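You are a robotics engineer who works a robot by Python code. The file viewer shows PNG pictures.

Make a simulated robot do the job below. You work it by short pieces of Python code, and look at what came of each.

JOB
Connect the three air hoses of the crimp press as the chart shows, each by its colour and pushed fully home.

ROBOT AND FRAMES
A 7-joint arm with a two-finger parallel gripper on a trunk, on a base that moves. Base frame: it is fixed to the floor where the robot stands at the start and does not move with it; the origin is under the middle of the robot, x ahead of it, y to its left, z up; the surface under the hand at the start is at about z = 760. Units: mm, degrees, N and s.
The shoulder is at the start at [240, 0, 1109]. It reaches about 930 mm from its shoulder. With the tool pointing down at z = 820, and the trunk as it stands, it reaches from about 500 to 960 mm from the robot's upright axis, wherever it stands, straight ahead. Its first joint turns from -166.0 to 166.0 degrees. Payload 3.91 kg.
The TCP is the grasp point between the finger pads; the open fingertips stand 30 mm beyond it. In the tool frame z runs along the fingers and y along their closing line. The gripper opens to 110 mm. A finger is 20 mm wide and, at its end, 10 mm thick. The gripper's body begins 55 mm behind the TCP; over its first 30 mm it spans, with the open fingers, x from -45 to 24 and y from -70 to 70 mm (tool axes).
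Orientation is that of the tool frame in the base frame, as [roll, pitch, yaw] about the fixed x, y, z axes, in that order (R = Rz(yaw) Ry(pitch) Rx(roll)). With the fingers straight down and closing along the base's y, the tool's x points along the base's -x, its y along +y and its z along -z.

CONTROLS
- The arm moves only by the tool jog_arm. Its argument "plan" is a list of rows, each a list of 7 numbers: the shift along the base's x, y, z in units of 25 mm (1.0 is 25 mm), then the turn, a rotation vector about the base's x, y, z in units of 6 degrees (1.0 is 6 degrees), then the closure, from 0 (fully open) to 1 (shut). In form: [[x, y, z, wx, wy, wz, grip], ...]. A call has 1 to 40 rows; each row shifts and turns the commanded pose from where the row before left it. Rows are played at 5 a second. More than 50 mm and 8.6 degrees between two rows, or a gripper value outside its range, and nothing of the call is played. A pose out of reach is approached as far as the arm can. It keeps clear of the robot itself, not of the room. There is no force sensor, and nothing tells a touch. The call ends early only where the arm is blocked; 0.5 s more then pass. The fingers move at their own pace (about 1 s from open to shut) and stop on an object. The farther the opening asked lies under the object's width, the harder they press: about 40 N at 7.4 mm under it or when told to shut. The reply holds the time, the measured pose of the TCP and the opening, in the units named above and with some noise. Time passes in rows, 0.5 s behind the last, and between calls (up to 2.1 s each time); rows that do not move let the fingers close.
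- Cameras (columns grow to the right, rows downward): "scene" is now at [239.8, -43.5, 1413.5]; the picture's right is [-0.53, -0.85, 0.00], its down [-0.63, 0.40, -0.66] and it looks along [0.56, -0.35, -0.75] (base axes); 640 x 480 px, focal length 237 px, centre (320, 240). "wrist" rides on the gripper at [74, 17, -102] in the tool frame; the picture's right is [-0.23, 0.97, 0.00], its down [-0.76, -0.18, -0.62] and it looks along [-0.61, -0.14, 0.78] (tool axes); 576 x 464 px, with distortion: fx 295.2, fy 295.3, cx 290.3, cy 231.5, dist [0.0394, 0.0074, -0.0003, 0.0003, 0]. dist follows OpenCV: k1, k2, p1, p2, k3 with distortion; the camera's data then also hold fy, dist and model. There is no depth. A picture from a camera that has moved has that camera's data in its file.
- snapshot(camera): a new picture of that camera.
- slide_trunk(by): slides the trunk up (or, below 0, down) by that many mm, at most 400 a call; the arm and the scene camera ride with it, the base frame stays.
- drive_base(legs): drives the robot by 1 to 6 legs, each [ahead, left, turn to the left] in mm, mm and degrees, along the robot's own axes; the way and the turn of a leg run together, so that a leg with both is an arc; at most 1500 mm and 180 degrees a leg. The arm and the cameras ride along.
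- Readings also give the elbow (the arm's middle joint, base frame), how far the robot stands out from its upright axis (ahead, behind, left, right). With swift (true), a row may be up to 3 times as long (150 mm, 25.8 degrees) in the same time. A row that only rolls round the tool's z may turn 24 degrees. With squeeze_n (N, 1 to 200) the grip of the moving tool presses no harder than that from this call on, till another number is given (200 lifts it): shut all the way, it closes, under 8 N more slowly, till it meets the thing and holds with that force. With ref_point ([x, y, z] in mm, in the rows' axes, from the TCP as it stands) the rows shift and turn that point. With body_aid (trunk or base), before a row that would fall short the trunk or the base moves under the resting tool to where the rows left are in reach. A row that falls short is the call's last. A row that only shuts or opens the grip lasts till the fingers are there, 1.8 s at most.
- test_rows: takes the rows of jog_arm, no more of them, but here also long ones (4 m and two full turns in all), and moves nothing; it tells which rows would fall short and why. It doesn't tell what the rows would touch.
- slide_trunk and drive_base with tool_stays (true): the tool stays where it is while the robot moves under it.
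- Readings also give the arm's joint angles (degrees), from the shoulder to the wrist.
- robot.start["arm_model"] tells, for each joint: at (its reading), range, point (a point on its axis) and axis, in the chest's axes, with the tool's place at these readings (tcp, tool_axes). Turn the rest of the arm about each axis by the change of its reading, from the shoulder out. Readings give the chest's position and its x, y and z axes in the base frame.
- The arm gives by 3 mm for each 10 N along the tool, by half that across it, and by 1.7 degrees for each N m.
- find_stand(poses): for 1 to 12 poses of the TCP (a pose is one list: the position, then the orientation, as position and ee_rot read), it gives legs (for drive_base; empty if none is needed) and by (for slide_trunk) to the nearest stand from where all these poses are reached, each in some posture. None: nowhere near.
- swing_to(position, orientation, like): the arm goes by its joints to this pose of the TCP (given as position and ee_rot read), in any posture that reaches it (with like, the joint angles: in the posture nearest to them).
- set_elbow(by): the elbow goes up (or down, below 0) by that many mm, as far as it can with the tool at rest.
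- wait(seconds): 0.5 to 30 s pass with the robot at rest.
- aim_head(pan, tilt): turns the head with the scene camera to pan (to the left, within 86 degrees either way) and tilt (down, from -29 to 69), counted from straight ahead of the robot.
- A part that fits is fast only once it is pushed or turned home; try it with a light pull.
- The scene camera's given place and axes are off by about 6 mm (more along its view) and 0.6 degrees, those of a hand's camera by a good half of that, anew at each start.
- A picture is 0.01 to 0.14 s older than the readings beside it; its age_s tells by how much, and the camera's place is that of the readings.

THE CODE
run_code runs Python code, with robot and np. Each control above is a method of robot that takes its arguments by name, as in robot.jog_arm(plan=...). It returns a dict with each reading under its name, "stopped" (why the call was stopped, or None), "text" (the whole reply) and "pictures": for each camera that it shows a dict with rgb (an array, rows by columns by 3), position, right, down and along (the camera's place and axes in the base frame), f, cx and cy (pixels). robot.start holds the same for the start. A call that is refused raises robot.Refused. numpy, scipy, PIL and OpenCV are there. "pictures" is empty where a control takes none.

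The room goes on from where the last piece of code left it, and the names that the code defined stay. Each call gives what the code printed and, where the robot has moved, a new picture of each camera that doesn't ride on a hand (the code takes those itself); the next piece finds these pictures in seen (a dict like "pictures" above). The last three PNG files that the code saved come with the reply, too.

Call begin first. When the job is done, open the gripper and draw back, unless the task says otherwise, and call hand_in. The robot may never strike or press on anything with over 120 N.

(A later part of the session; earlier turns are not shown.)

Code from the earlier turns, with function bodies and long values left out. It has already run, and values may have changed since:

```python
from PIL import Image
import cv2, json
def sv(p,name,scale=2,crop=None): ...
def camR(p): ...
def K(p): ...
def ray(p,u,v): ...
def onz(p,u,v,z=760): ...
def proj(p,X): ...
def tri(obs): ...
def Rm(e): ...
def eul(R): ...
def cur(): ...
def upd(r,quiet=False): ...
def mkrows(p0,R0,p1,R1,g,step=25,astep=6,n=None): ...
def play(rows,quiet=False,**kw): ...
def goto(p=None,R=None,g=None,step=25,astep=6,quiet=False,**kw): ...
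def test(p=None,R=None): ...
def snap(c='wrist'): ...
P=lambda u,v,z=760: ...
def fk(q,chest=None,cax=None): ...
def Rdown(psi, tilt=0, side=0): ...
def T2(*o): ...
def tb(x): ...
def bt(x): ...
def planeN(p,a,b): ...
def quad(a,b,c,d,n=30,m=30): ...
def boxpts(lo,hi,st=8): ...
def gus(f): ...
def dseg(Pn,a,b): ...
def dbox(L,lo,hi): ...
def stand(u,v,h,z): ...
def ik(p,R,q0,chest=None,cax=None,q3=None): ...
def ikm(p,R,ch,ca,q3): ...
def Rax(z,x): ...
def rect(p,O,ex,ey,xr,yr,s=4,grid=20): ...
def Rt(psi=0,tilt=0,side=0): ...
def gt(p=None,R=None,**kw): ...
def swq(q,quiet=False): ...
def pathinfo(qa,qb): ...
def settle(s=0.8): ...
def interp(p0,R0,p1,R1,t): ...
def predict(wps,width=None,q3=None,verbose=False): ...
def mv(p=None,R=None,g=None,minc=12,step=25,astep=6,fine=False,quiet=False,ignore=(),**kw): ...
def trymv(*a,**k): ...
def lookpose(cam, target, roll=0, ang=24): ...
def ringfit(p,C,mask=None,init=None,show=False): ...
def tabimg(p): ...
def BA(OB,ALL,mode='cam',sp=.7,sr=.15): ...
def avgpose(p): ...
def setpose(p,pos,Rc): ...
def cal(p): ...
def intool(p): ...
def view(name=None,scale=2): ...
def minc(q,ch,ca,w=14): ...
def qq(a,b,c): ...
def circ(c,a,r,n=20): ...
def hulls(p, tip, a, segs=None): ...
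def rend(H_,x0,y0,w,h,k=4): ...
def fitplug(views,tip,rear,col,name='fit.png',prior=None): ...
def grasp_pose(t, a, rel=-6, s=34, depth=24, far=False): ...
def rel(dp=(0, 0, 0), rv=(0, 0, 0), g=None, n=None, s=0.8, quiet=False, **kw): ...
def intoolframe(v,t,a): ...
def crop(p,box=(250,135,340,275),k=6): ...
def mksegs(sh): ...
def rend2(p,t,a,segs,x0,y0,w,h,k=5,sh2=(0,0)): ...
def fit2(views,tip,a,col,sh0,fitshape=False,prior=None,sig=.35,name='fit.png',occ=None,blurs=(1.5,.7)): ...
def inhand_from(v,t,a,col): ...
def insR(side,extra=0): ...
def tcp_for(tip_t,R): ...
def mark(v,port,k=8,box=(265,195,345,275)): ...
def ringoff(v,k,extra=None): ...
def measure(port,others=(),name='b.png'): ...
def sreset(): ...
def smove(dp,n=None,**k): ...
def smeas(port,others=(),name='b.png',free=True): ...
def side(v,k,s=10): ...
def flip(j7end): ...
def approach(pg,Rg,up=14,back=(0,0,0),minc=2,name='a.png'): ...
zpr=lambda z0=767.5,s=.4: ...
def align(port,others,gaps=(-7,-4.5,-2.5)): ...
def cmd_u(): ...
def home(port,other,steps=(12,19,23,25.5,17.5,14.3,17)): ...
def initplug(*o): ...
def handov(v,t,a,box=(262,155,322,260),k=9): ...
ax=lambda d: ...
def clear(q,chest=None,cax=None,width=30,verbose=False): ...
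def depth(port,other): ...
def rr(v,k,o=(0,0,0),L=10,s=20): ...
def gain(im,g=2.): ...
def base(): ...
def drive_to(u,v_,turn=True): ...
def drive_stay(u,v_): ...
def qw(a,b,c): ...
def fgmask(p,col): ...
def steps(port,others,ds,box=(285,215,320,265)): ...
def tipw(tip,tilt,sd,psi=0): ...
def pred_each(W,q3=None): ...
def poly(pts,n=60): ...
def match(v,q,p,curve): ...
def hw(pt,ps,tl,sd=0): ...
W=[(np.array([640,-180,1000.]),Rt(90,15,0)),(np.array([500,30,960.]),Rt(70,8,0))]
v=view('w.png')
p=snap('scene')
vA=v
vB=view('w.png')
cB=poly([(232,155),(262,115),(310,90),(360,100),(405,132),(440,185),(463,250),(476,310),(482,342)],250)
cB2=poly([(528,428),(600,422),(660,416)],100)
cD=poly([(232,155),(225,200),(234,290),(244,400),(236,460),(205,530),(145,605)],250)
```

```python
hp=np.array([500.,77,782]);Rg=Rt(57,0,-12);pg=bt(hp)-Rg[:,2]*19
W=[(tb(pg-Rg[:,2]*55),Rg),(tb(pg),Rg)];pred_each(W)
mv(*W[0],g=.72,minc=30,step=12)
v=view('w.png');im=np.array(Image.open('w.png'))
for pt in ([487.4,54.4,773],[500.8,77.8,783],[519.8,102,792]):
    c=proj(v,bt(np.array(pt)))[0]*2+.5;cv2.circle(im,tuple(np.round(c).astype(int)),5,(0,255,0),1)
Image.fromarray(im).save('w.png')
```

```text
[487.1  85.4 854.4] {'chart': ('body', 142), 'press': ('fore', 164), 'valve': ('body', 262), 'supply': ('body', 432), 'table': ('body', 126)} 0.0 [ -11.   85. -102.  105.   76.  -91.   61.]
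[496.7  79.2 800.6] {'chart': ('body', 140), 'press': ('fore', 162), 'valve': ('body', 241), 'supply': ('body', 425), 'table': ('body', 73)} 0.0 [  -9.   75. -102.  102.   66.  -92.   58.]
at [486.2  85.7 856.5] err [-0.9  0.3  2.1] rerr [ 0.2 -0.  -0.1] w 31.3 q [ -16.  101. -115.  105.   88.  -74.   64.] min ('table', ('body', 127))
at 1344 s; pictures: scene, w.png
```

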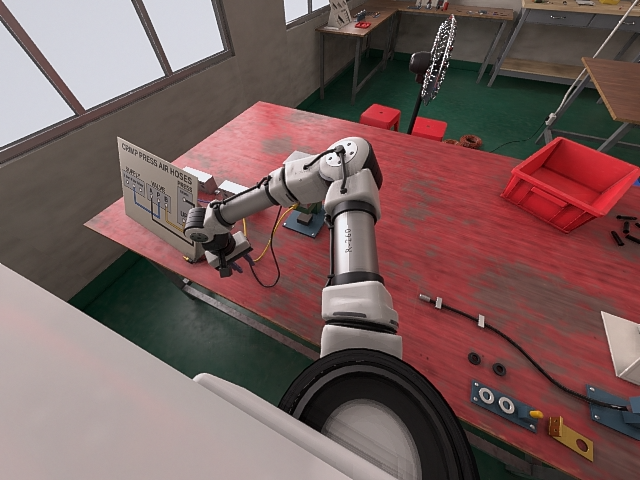

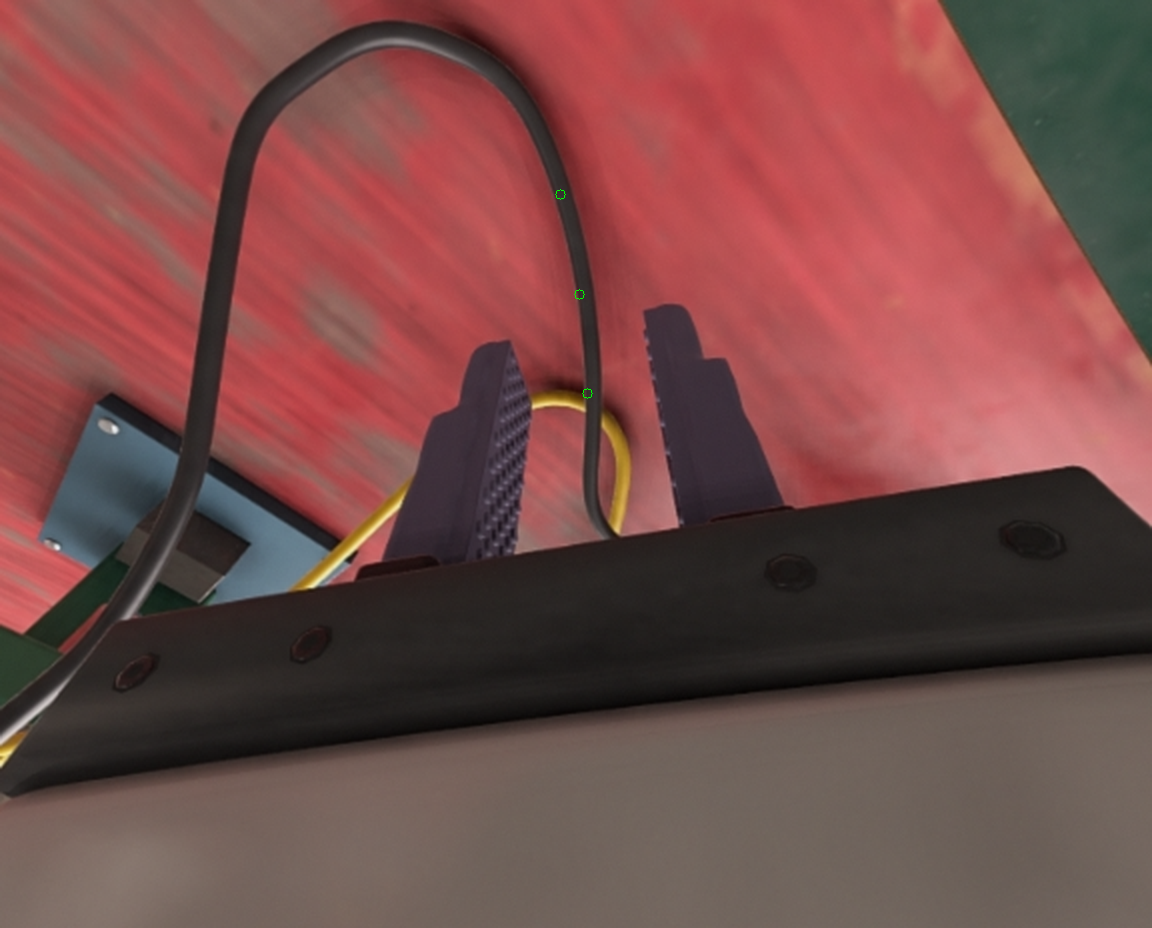

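```python
mv(tb(pg)+[-1,.7,0],Rg,minc=30,step=10)
rel(g=1,n=2,squeeze_n=12,s=1.5)
a0=tb(cur()[0])
mv(a0+[0,-40,15],Rg,minc=30,step=6)
mv(a0+[12,-125,12],Rt(54,0,-12),minc=30,step=8)
v=view('w.png');p=snap('scene');sv(p,'s.png',5,(170,170,350,320))
```

```text
at [493.   78.  799.1] err [-2.7 -1.8 -1.5] rerr [ 0.2 -0.  -0.2] w 31.3 q [ -17.   95. -120.  102.   83.  -70.   64.] min ('table', ('body', 70))
at [493.3  78.  799. ] w 5.5 stop None q [ -17.   95. -120.  102.   83.  -70.   64.] min ('table', ('body', 71))
at [494.1  39.6 813.9] err [ 0.8  1.6 -0.1] rerr [-0.2 -0.3 -0.1] w 5.5 q [ -12.   98. -120.  110.   82.  -70.   66.] min ('table', ('body', 86))
at [505.8 -48.3 810.9] err [ 0.5 -1.3 -0.1] rerr [-0.2  0.   0.4] w 5.5 q [  -0.  101. -123.  122.   77.  -67.   70.] min ('table', ('body', 83))
at 1356 s; pictures: scene, w.png, s.png
```

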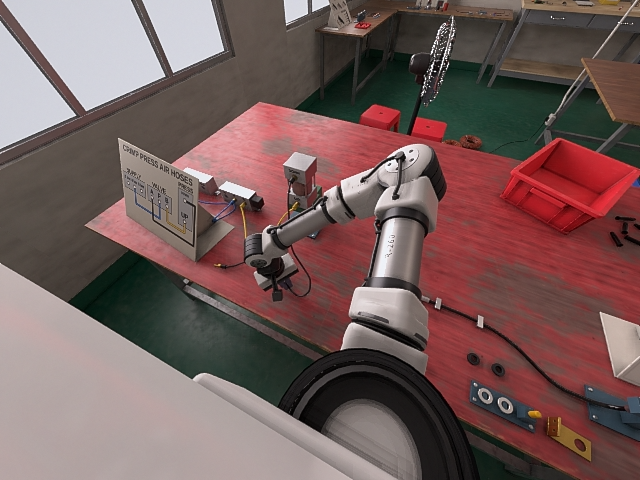

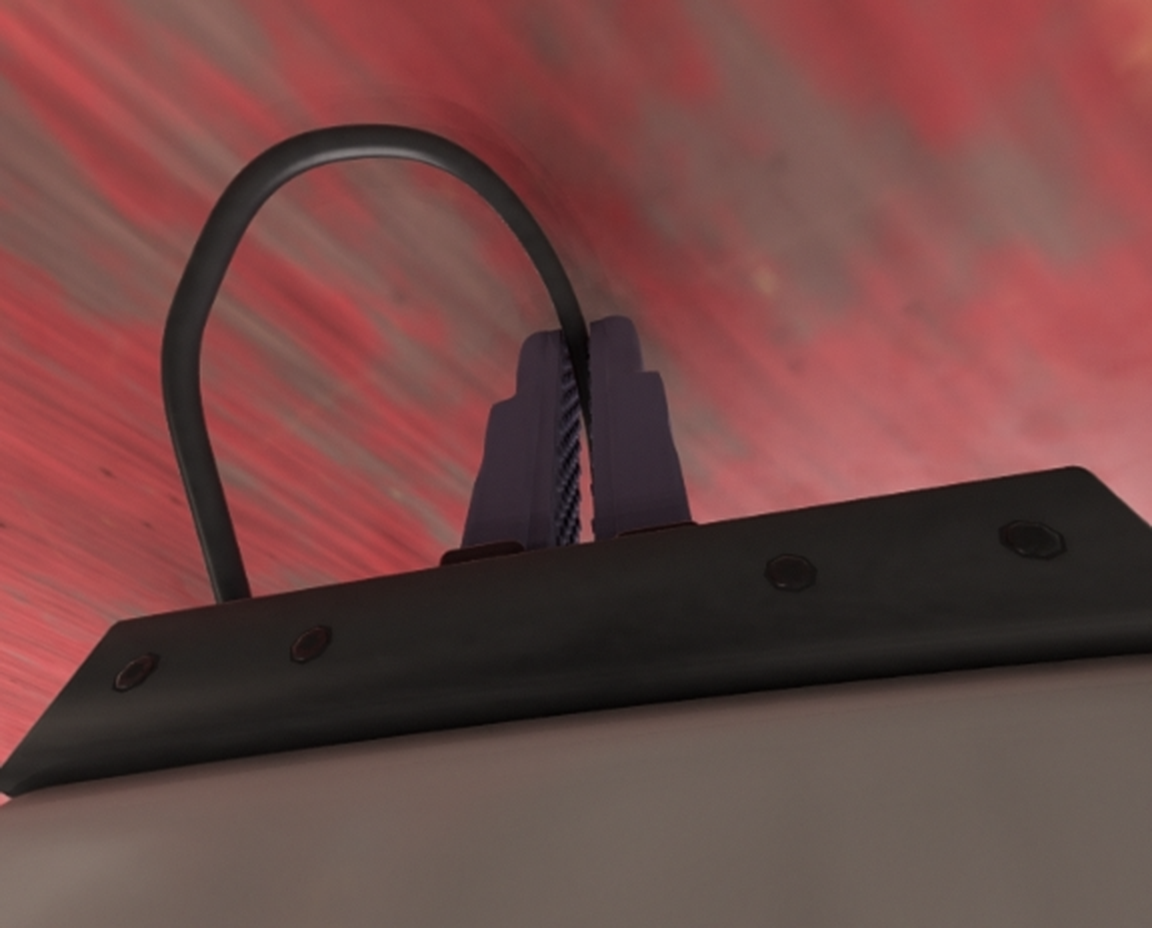

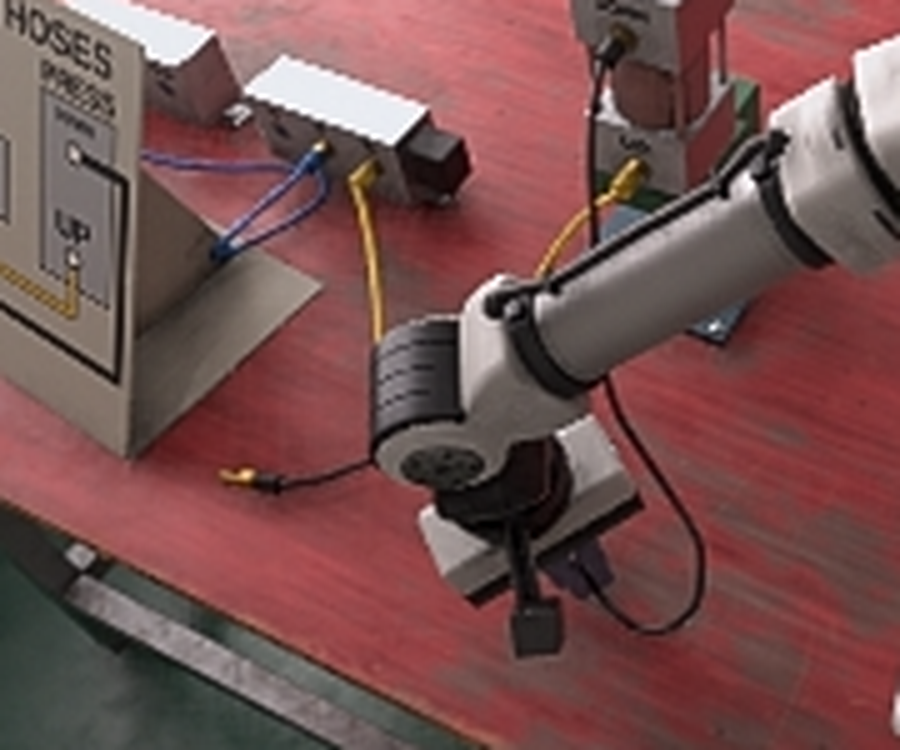

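```python
rel([0,0,-14],n=4)
rel(g=.9,n=2,squeeze_n=200)
rel(g=.72,n=2)
a0,R=cur();mv(tb(a0-R[:,2]*90),minc=25,step=8)
v=view('w.png');p=snap('scene');sv(p,'s.png',5,(170,170,350,320))
```

```text
at [504.6 -47.4 797.1] w 5.5 stop None q [  -1.  100. -124.  120.   76.  -67.   70.] min ('table', ('body', 69))
at [504.7 -47.2 797.2] w 10.6 stop None q [  -1.  100. -124.  120.   76.  -67.   70.] min ('table', ('body', 69))
at [504.6 -47.1 797.2] w 31.1 stop None q [  -1.  100. -124.  120.   76.  -67.   71.] min ('table', ('body', 70))
at [489.8 -35.5 883.1] err [ 0.1  0.4 -2.1] rerr [-0.1 -0.1  0. ] w 31.1 q [   1.  108. -115.  126.   87.  -71.   70.] min ('table', ('body', 154))
at 1365 s; pictures: scene, w.png, s.png
```

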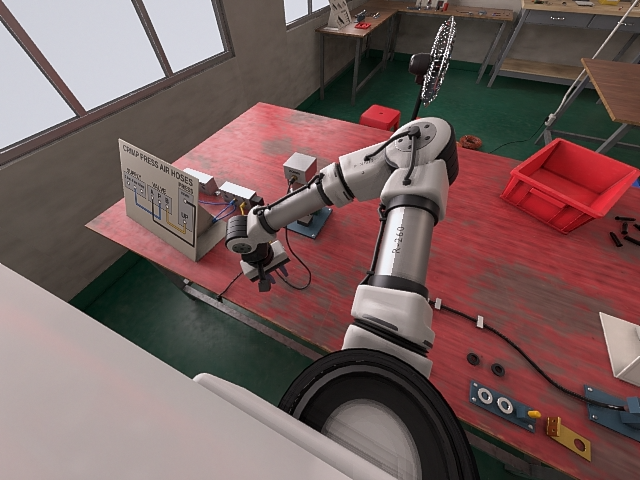

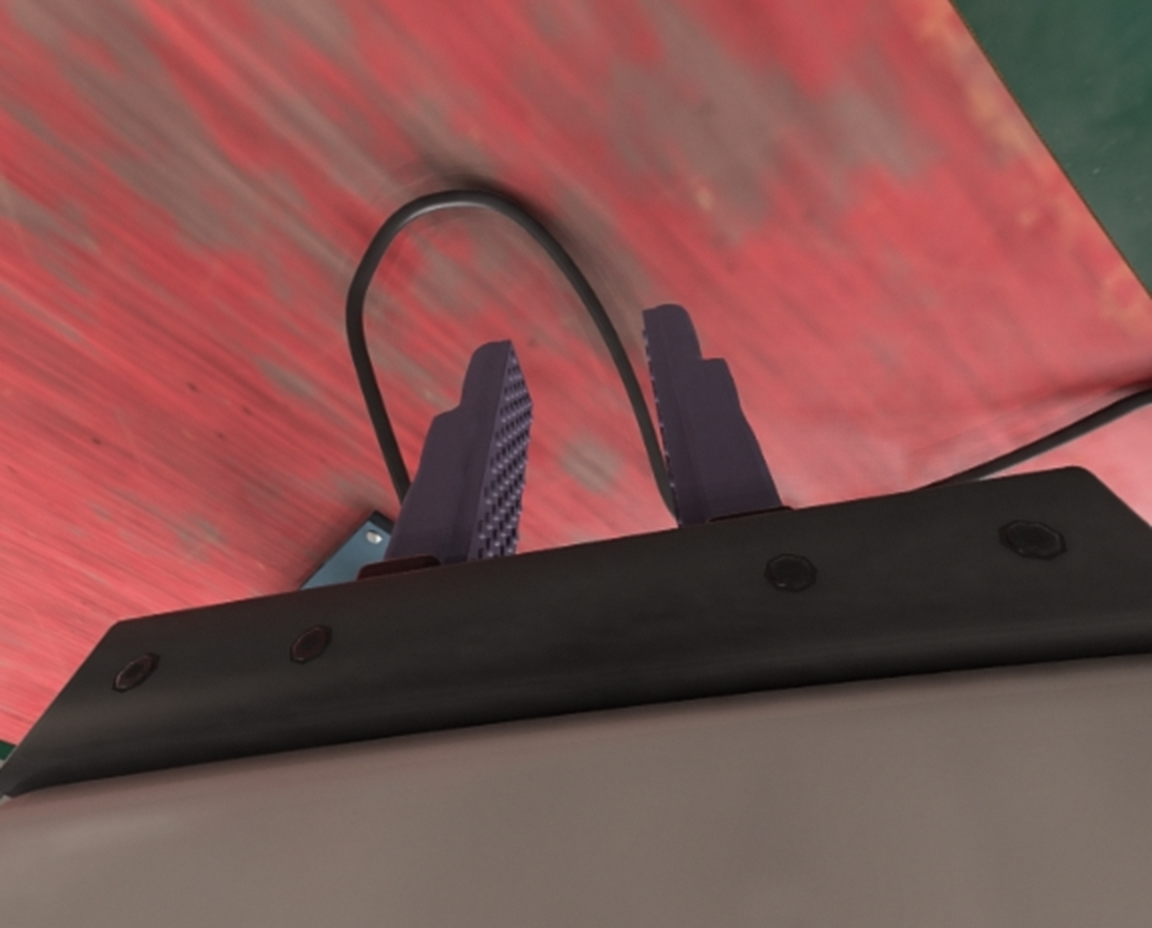

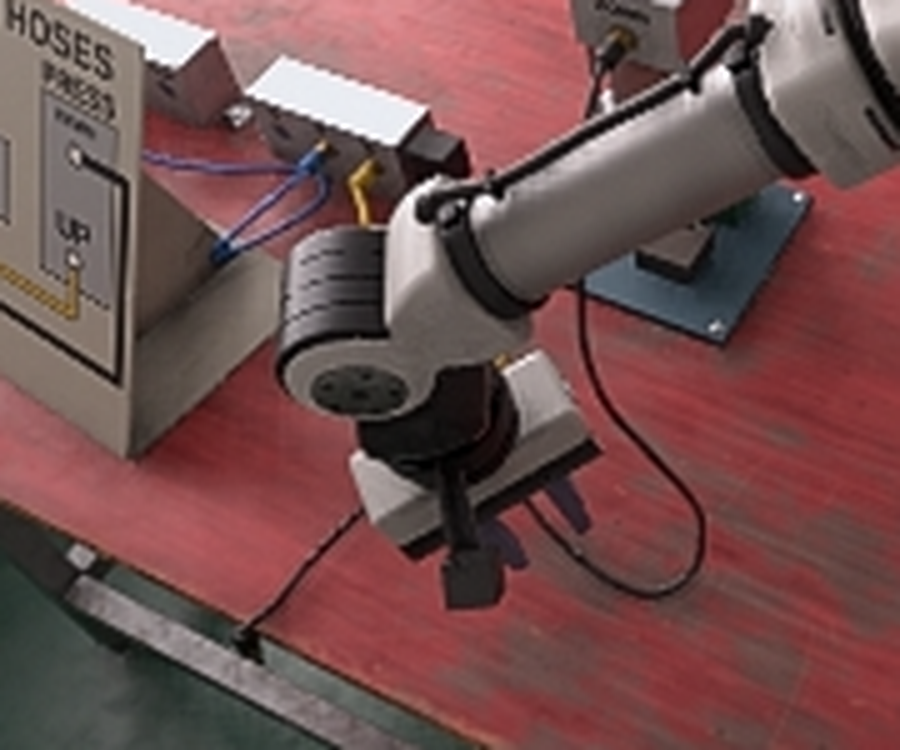

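```python
mv([470,60,940],Rt(110,5,0),minc=30,step=12)
vA=view('w0.png')
mv([430,10,930],Rt(120,10,15),minc=30,step=12)
vB=view('w.png');p=snap('scene');sv(p,'s.png',5,(170,190,350,340))
```

```text
at [471.3  60.7 941.3] err [1.3 0.7 1.3] rerr [0.3 0.3 0.3] w 31.1 q [  -0.  104. -103.  116.   97.  -67.    5.] min ('chart', ('body', 179))
at [429.2   9.1 927.6] err [-0.8 -0.9 -2.4] rerr [ 0.1 -0.1 -0.2] w 31.1 q [   7.   97. -101.  121.  107.  -69.   -9.] min ('table', ('body', 178))
at 1371 s; pictures: scene, w0.png, w.png, s.png
```

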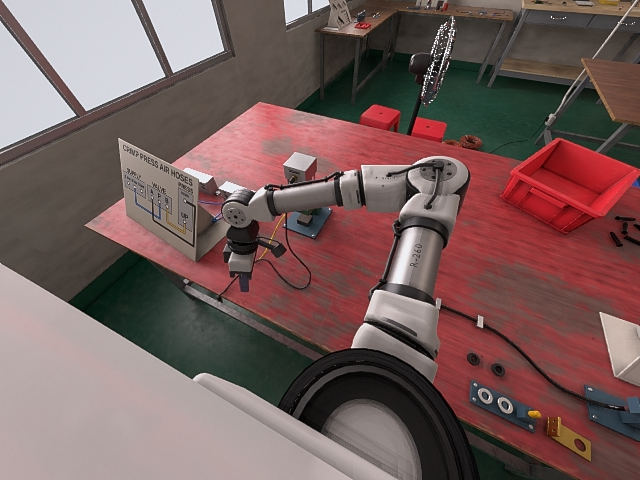

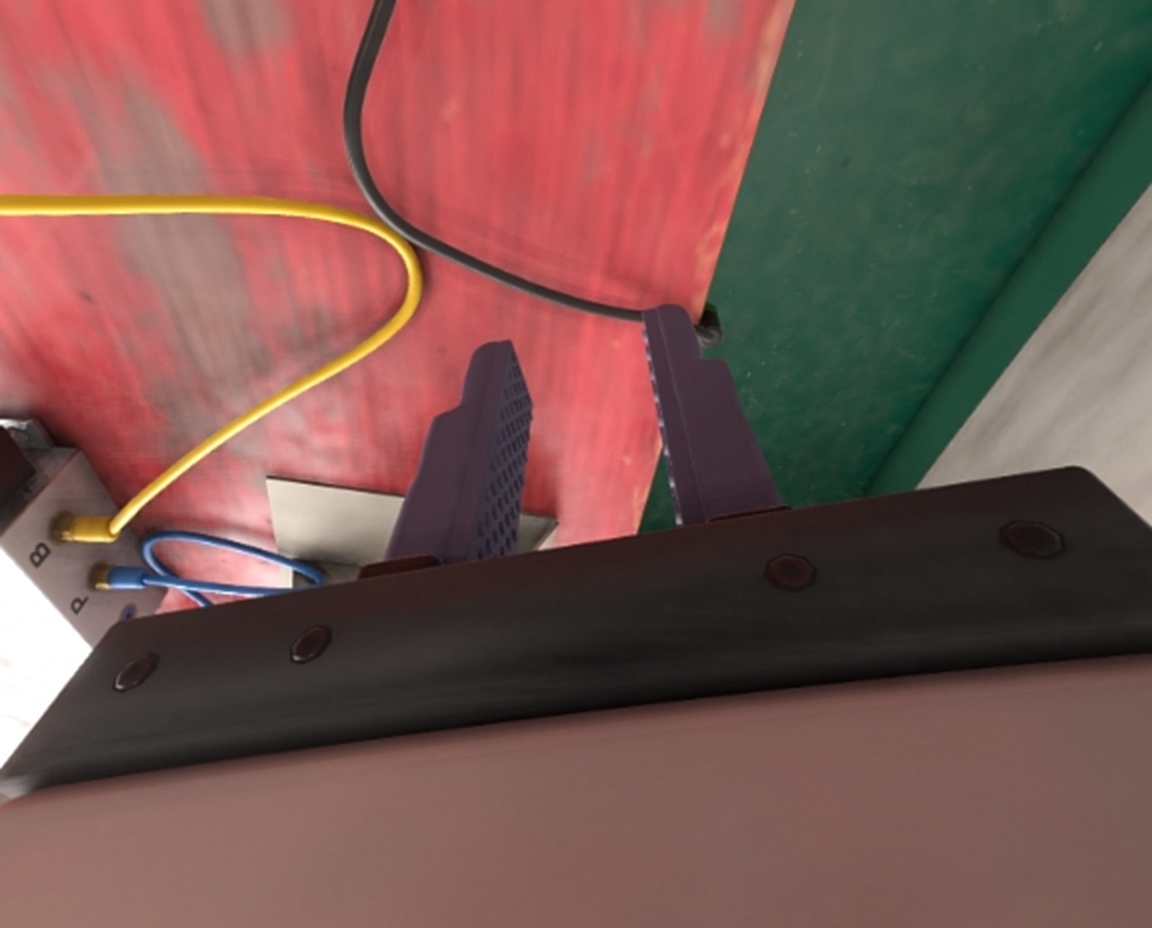

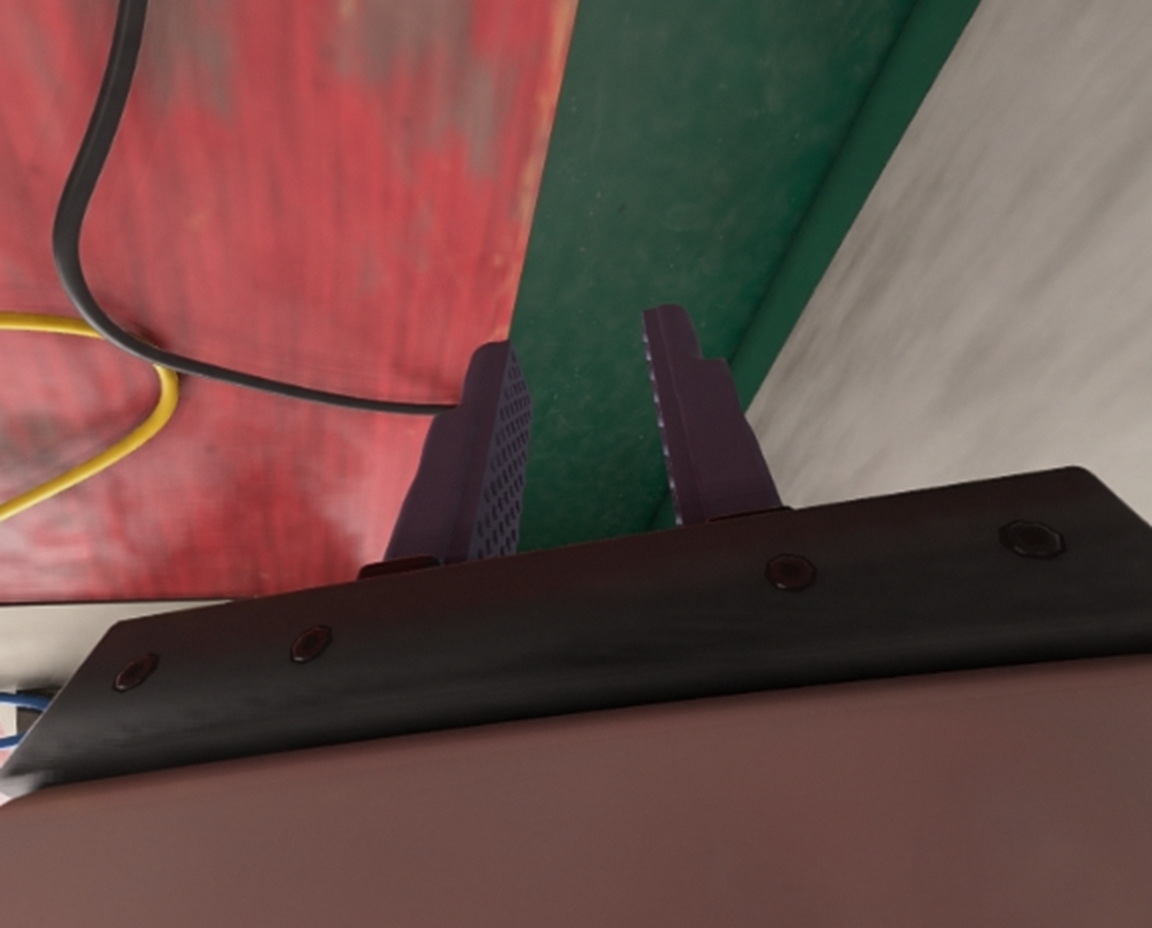

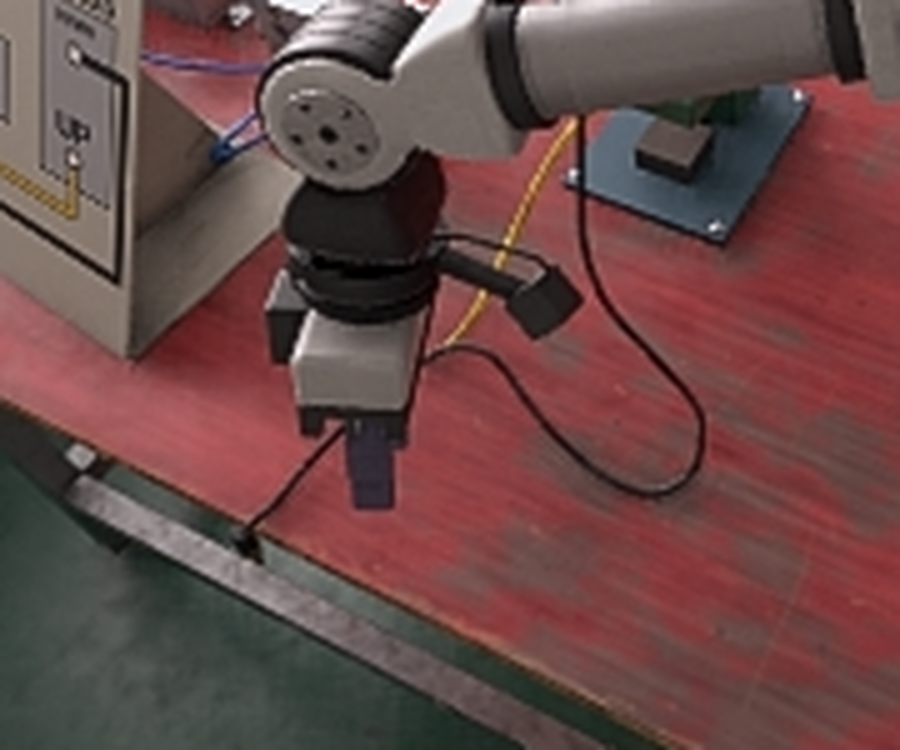

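```python
cB=poly([(120,60),(100,135),(70,210),(66,250),(82,300),(115,337),(170,364),(250,385),(340,401),(420,409),(455,408)],300)
for q in [(370,40),(352,110),(362,178),(400,228),(460,260),(520,285),(580,306),(640,316)]: print(q,match(vA,q,vB,cB),tb(onz(vA,q[0]/2,q[1]/2,763)))
sc=poly([(340+2*x/5,380+2*y/5) for x,y in [(345,428),(300,470),(270,505),(248,530)]],60)
for q in [(520,285),(580,306),(640,316)]: print('S',q,match(vA,q,p,sc))
print(tb(T2((vA,710,330),(p,340+2*245/5,380+2*543/5))[0]))
```

```text
(370, 40) (np.float64(0.1), array([517. ,   5.4, 901.2])) [550.1  31.1 763. ]
(352, 110) (np.float64(0.4), array([546.7,  41.5, 811.9])) [560.2  55.  763. ]
(362, 178) (np.float64(0.0), array([550.7,  67.8, 796.8])) [559.8  80.3 763. ]
(400, 228) (np.float64(0.4), array([538.6,  85.8, 794.9])) [545.7  99.9 763. ]
(460, 260) (np.float64(0.1), array([515.5,  97.7, 791.9])) [519.  111.9 763. ]
(520, 285) (np.float64(0.0), array([489.8, 112.2, 780.1])) [489.9 121.2 763. ]
(580, 306) (np.float64(0.6000000000000001), array([459. , 128.9, 763.1])) [458.9 129.2 763. ]
(640, 316) (np.float64(0.0), array([426.7, 133.5, 758.7])) [427.3 131.4 763. ]
S (520, 285) (np.float64(4.0), array([490.1, 137.9, 735.9]))
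S (580, 306) (np.float64(0.0), array([459. , 130.3, 760.6]))
S (640, 316) (np.float64(0.0), array([430.7, 123. , 777.8]))
[387.8 135.6 757.8]
at 1371 s; pictures: none, as the robot has not moved
```

```python
Rg=Rt(167,0,0);pg=np.array([455,127,792.])
W=[(pg+[0,0,45],Rg),(pg,Rg)];pred_each(W)
mv([455,100,900],Rt(160,0,0),g=.7,minc=30,step=12)
mv(*W[0],minc=30,step=12)
v=view('w.png');im=np.array(Image.open('w.png'))
for pt in ([489.8,112,780],[455,127,772],[427,131,765]):
    c=proj(v,bt(np.array(pt,float)))[0]*2+.5;cv2.circle(im,tuple(np.round(c).astype(int)),5,(0,255,0),1)
Image.fromarray(im).save('w.png')
```

```text
[455. 127. 837.] {'chart': ('body', 97), 'press': ('fore', 157), 'valve': ('cam', 247), 'supply': ('body', 386), 'table': ('body', 125)} 0.0 [ -13.   82. -101.  100.   80.  -81.  -51.]
[455. 127. 792.] {'chart': ('body', 93), 'press': ('fore', 156), 'valve': ('cam', 231), 'supply': ('body', 382), 'table': ('body', 80)} 0.0 [ -13.   74. -101.   97.   73.  -81.  -53.]
at [455.1  98.6 900.6] err [ 0.1 -1.4  0.6] rerr [ 0.   0.1 -0.1] w 32.8 q [ -11.   98. -105.  108.   93.  -73.  -42.] min ('chart', ('body', 134))
at [455.  127.6 838.1] err [0.  0.6 1.1] rerr [-0.1 -0.1 -0.1] w 32.8 q [ -16.   92. -110.  100.   89.  -70.  -50.] min ('chart', ('body', 97))
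at 1376 s; pictures: scene, w.png
```

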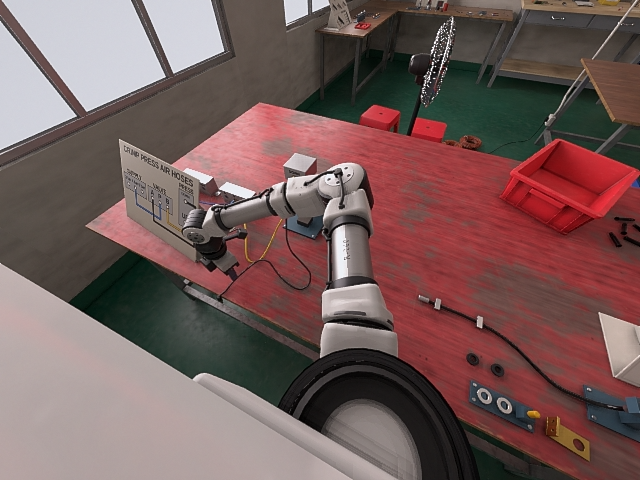

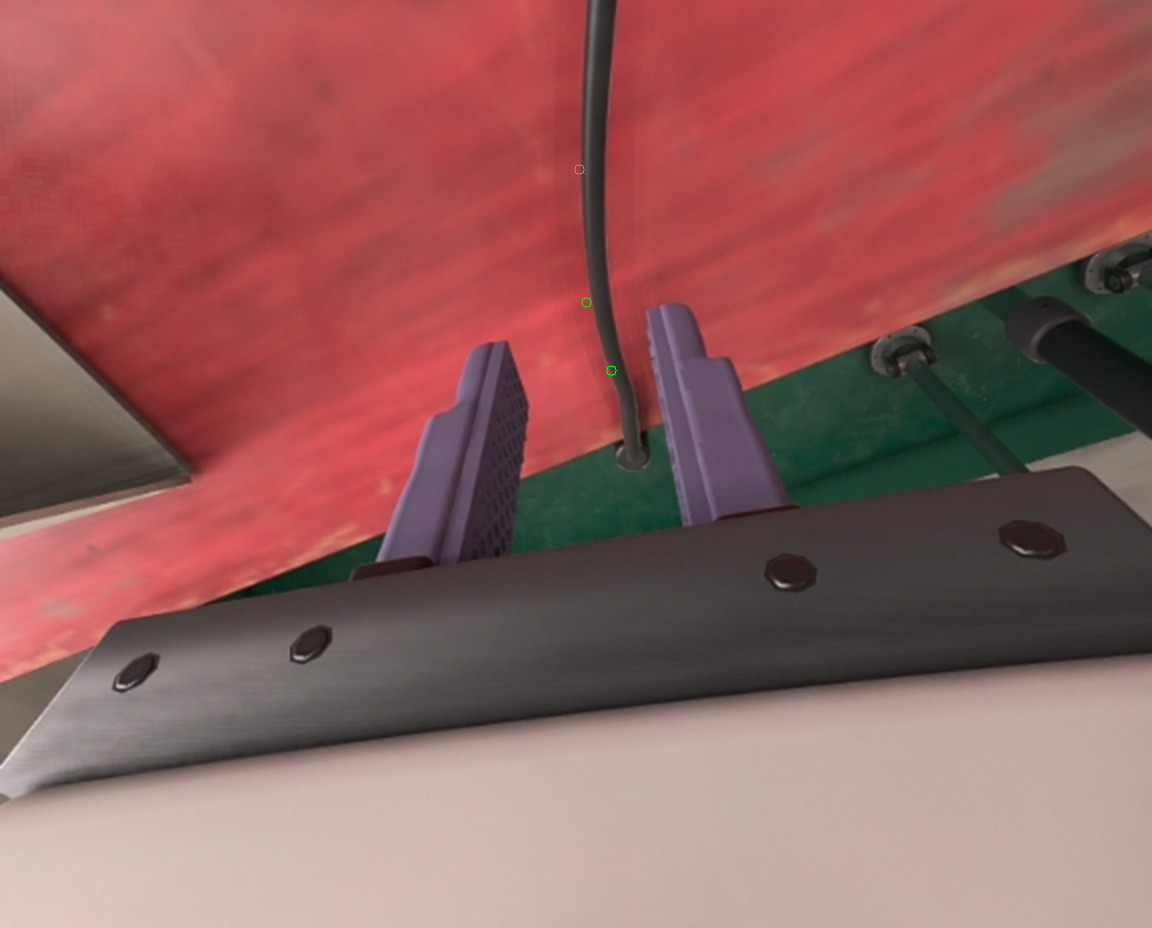

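```python
cC=poly([(601,0),(595,100),(594,200),(601,300),(620,375),(631,420),(632,452)],200)
for q in [(520,285),(580,306),(640,316)]: print(q,match(vA,q,v,cC))
x=match(vA,(587,308),v,cC)[1];print(x)
mv([x[0],x[1],max(792.5,x[2]+18)],Rg,minc=30,step=8)
rel(g=1,n=2,squeeze_n=12,s=1.5)
a0=tb(cur()[0])
mv(a0+[-4,0,70],Rg,minc=30,step=6)
v=view('w.png')
```

```text
(520, 285) (np.float64(0.0), array([489.6, 108. , 788.3]))
(580, 306) (np.float64(0.4), array([460.7, 119.8, 780.1]))
(640, 316) (np.float64(0.4), array([428.9, 127.6, 769.5]))
[457.1 121.1 778.8]
at [457.1 121.3 799.9] err [0.  0.2 3.1] rerr [-0.2 -0.3  0.3] w 32.8 q [ -17.   88. -113.   98.   85.  -68.  -50.] min ('table', ('body', 87))
at [456.4 121.9 797.3] w 5.1 stop None q [ -17.   88. -113.   98.   84.  -68.  -50.] min ('table', ('body', 84))
at [452.8 123.  869.5] err [0.4 1.1 2.2] rerr [ 0.2 -0.  -0.1] w 5.1 q [ -14.   93. -106.  103.   89.  -73.  -49.] min ('chart', ('body', 107))
at 1389 s; pictures: scene, w.png
```

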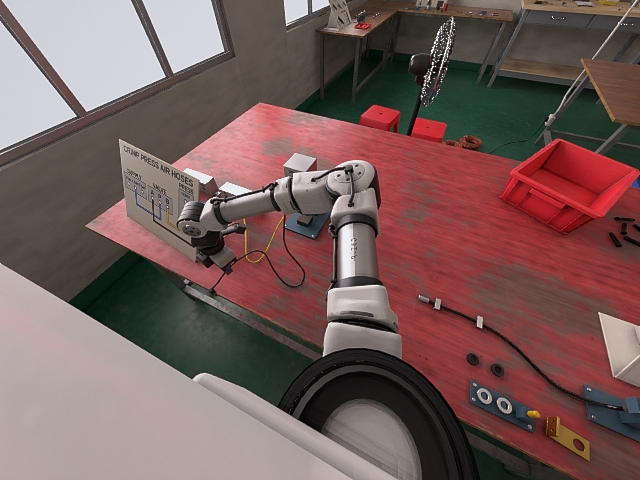

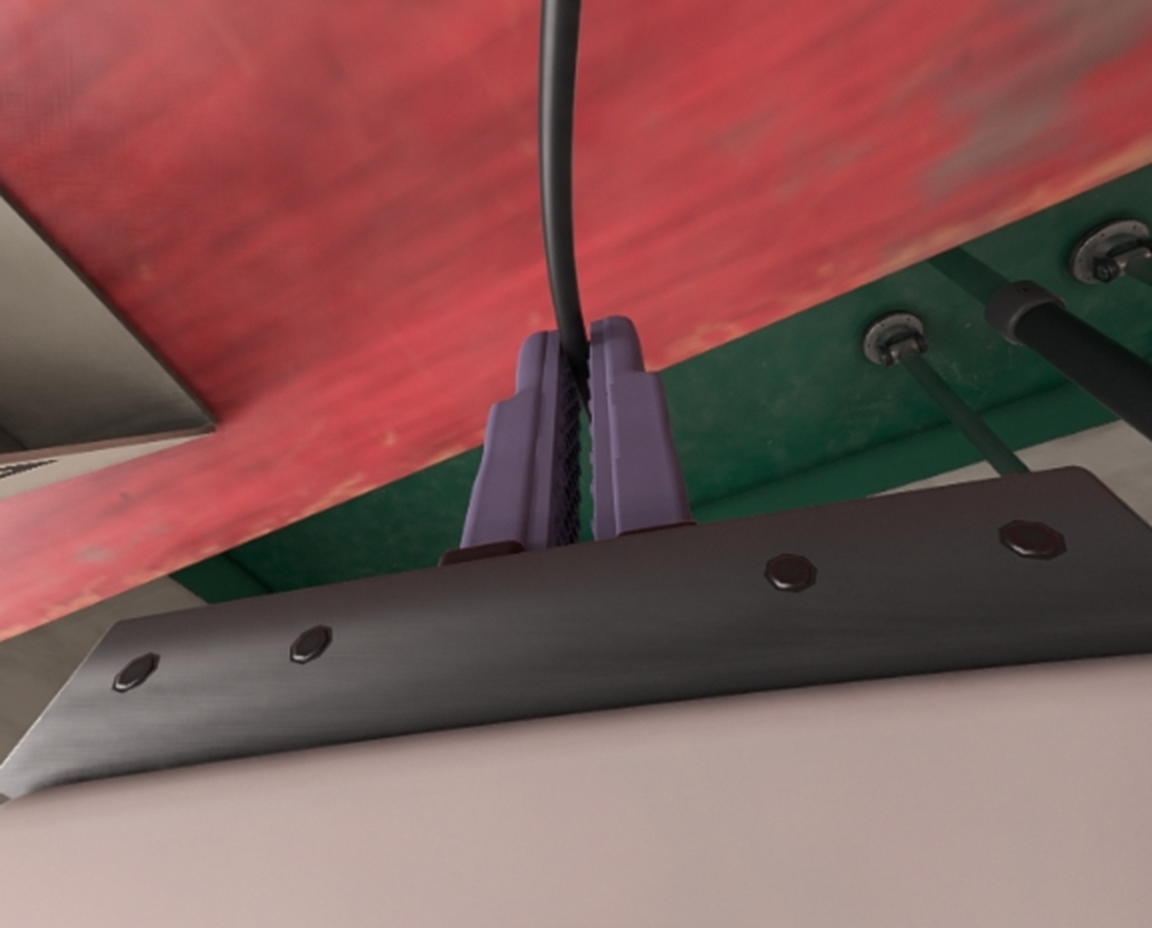

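```python
W=[hw((490,118,866),172,-8),hw((520,113,845),175,-15),hw((555,108,814),175,-23)]
pred_each(W)
for w_ in W: mv(*w_,minc=30,step=5,astep=2)
v=view('w.png');p=snap('scene');sv(p,'s.png',5,(170,190,350,340))
```

```text
chord 282.0
chord 269.0
chord 265.0
[487.2 118.4 885.8] {'chart': ('body', 100), 'press': ('cam', 173), 'valve': ('body', 265), 'supply': ('body', 389), 'table': ('body', 160)} 0.0 [ -14.   95. -106.  102.   85.  -78.  -54.]
[514.8 113.5 864.3] {'chart': ('body', 97), 'press': ('cam', 157), 'valve': ('fing', 238), 'supply': ('body', 376), 'table': ('body', 138)} 0.0 [ -13.   91. -106.  102.   74.  -82.  -56.]
[547.2 108.7 832.4] {'chart': ('body', 98), 'press': ('cam', 142), 'valve': ('fing', 207), 'supply': ('body', 360), 'table': ('body', 98)} 0.0 [ -12.   83. -106.   99.   61.  -87.  -57.]
at [487.5 116.2 882.2] err [ 0.3 -2.2 -3.6] rerr [-0.1  0.1  0.3] w 5.1 q [ -14.   96. -108.  103.   86.  -76.  -54.] min ('chart', ('body', 103))
at [514.1 114.8 862.4] err [-0.7  1.4 -1.9] rerr [ 0.1  0.1 -0.1] w 5.1 q [ -15.   96. -112.  102.   79.  -76.  -54.] min ('chart', ('body', 98))
at [548.4 110.4 833.4] err [1.2 1.7 1. ] rerr [ 0.1 -0.  -0.1] w 5.1 q [ -17.   96. -118.   99.   71.  -75.  -52.] min ('chart', ('body', 99))
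at 1399 s; pictures: scene, w.png, s.png
```

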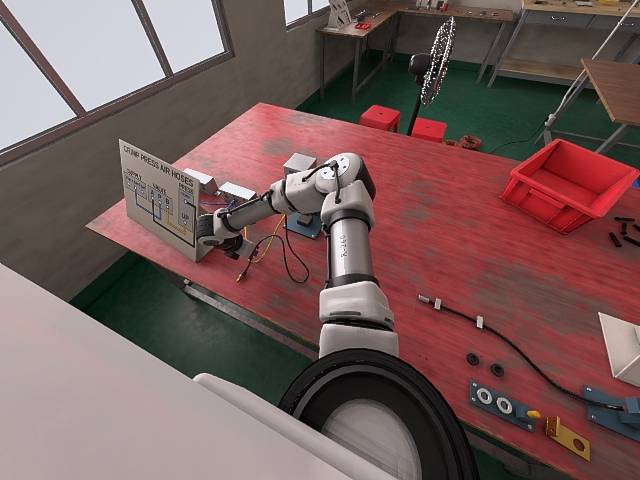

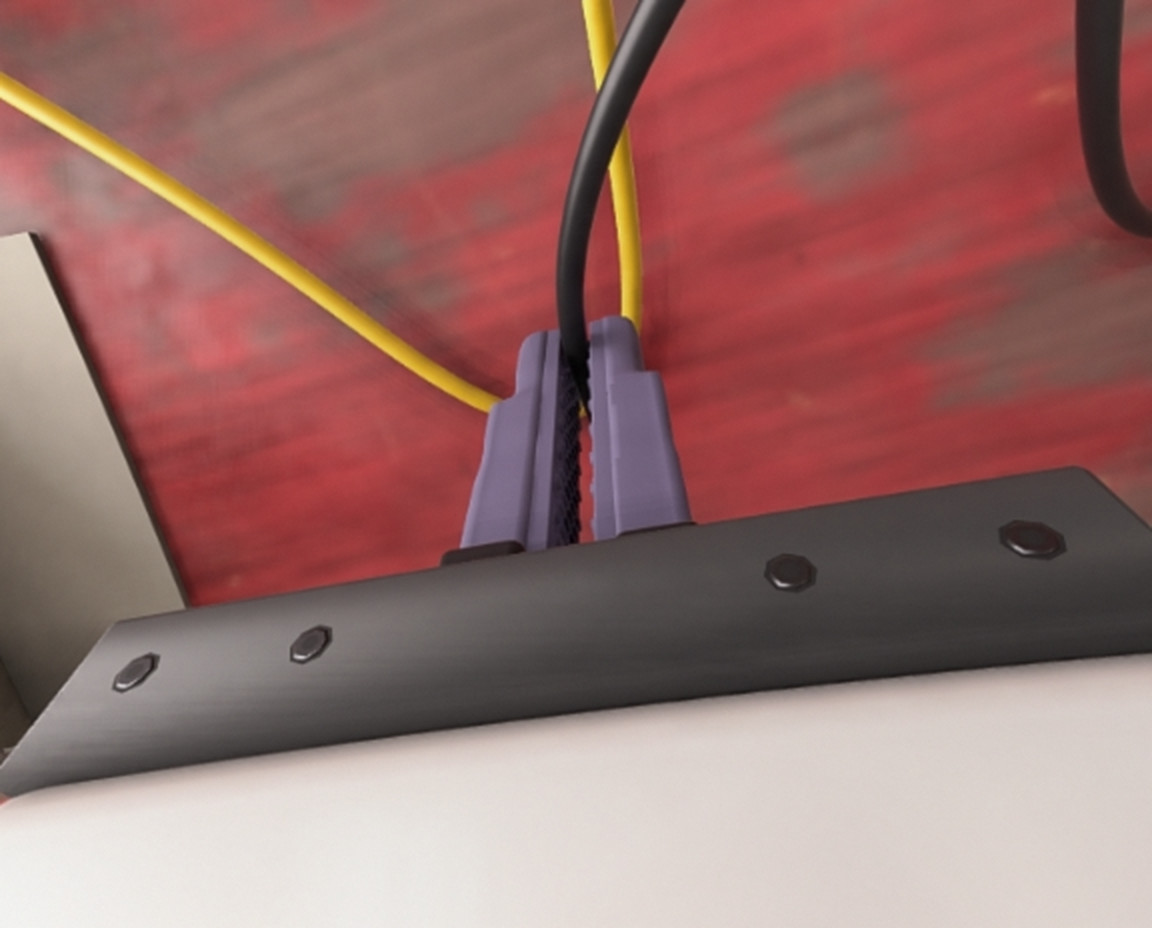

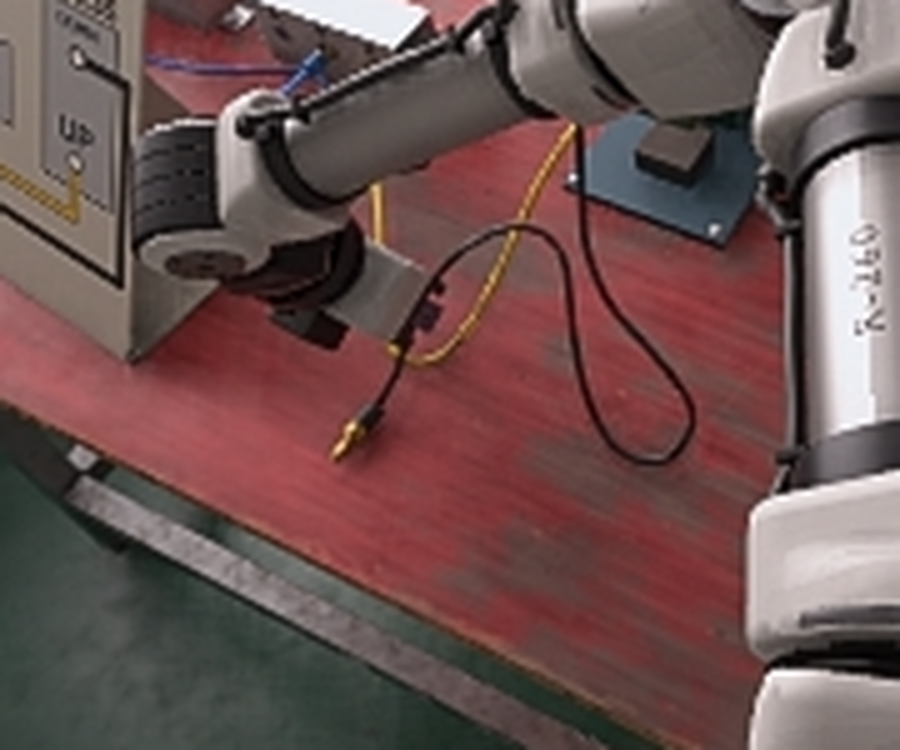

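```python
print(cur())
```

```text
(array([ 545.7, -123.2,  833.4]), array([[ 0.8, -0.5,  0.3],
       [-0.4, -0.9, -0.2],
       [ 0.4, -0. , -0.9]]))
at 1399 s; pictures: none, as the robot has not moved
```

```python
v=view('a.png'); s=snap('scene'); sv(s,'b.png',2)
```

```text
at 1399 s; pictures: a.png, b.png
```

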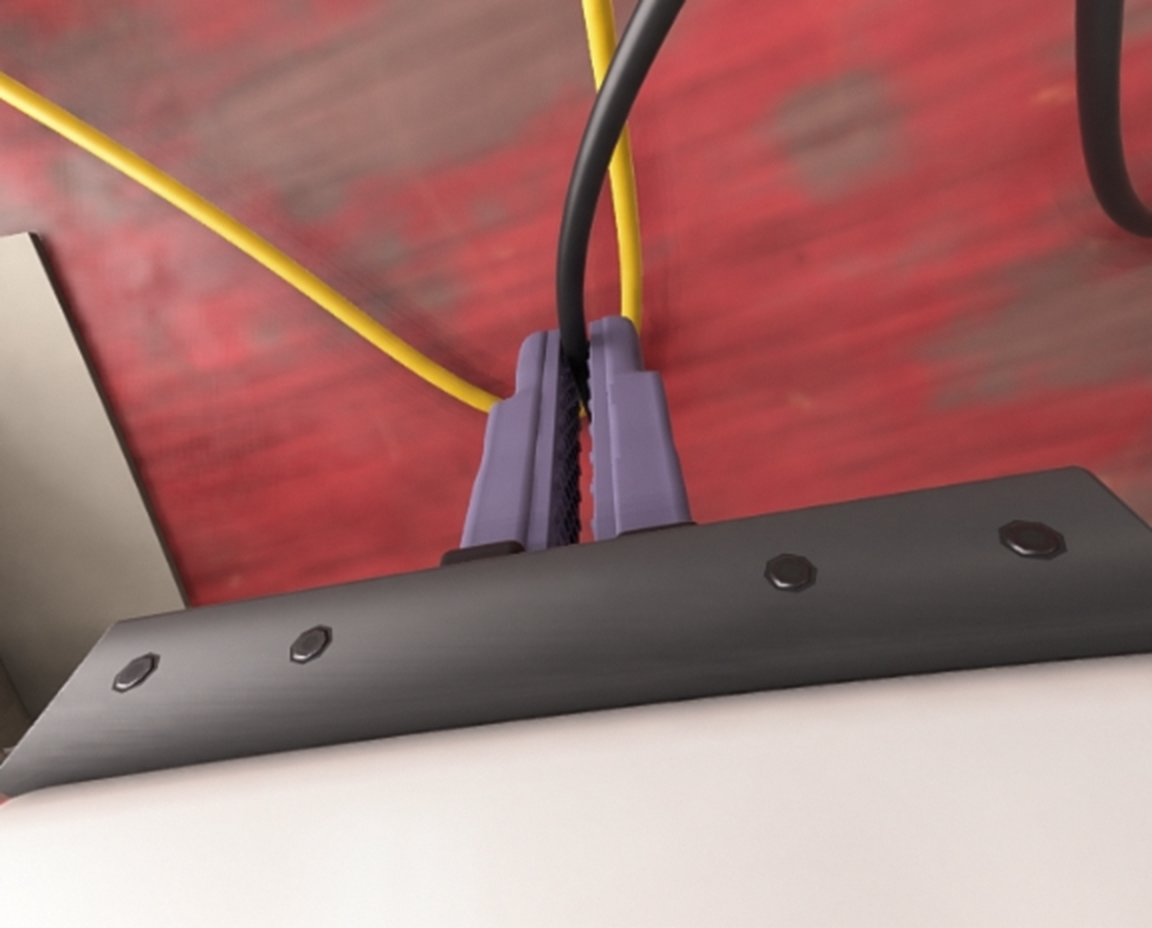

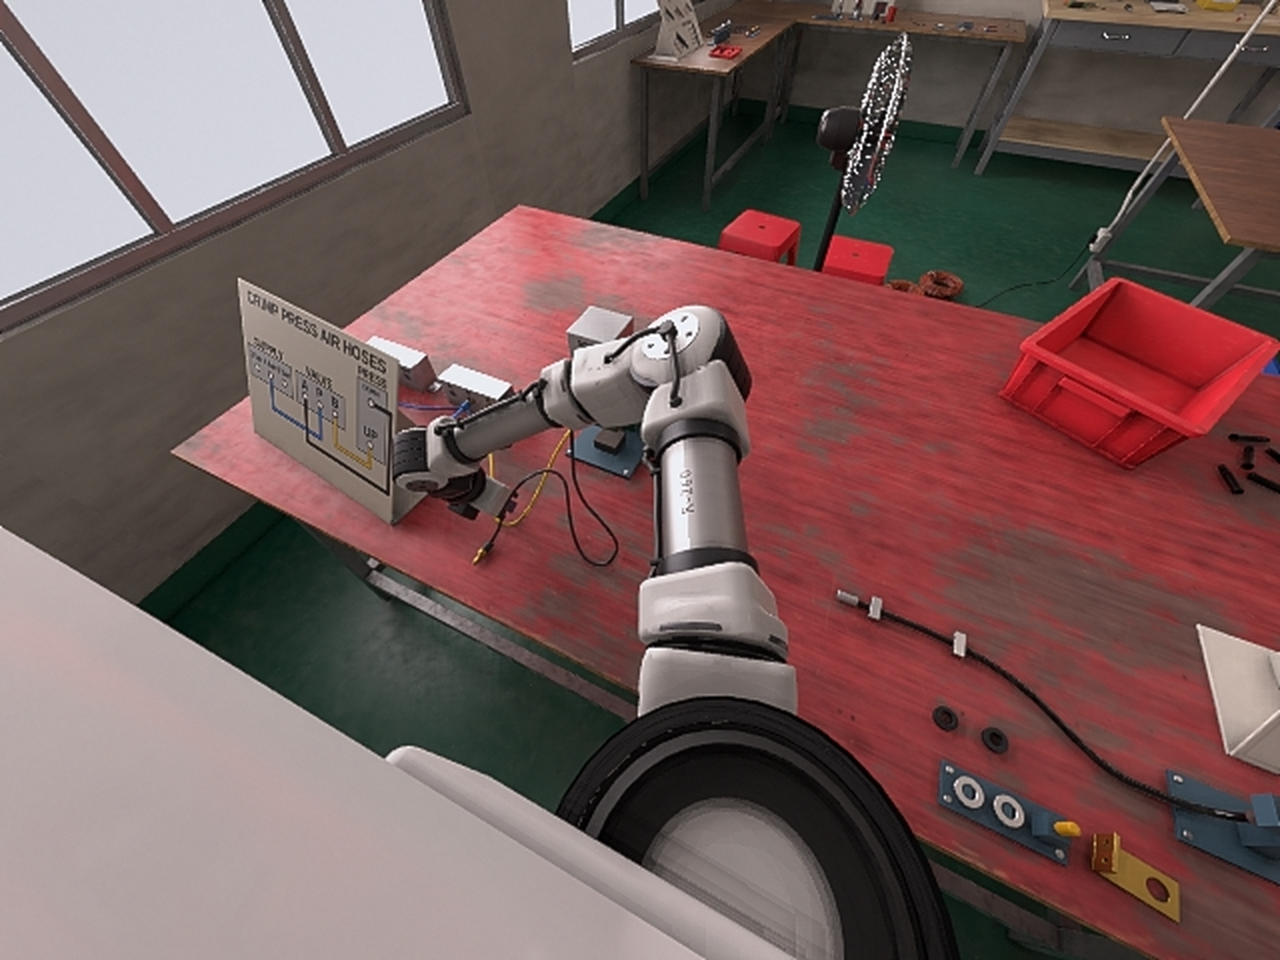

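```python
def zoom(p,box,k=6): return crop(p,box,k)
b=(215,225,325,300)
s0=s
rel(g=.88,n=2,squeeze_n=200)
s1=snap('scene');v=view('b.png')
Image.fromarray(np.hstack([crop(s0,b,6),crop(s1,b,6)])).save('a.png')
```

```text
at [548.4 110.4 833.4] w 13.6 stop None q [ -17.   96. -118.   99.   71.  -75.  -52.] min ('chart', ('body', 99))
at 1401 s; pictures: scene, b.png, a.png
```

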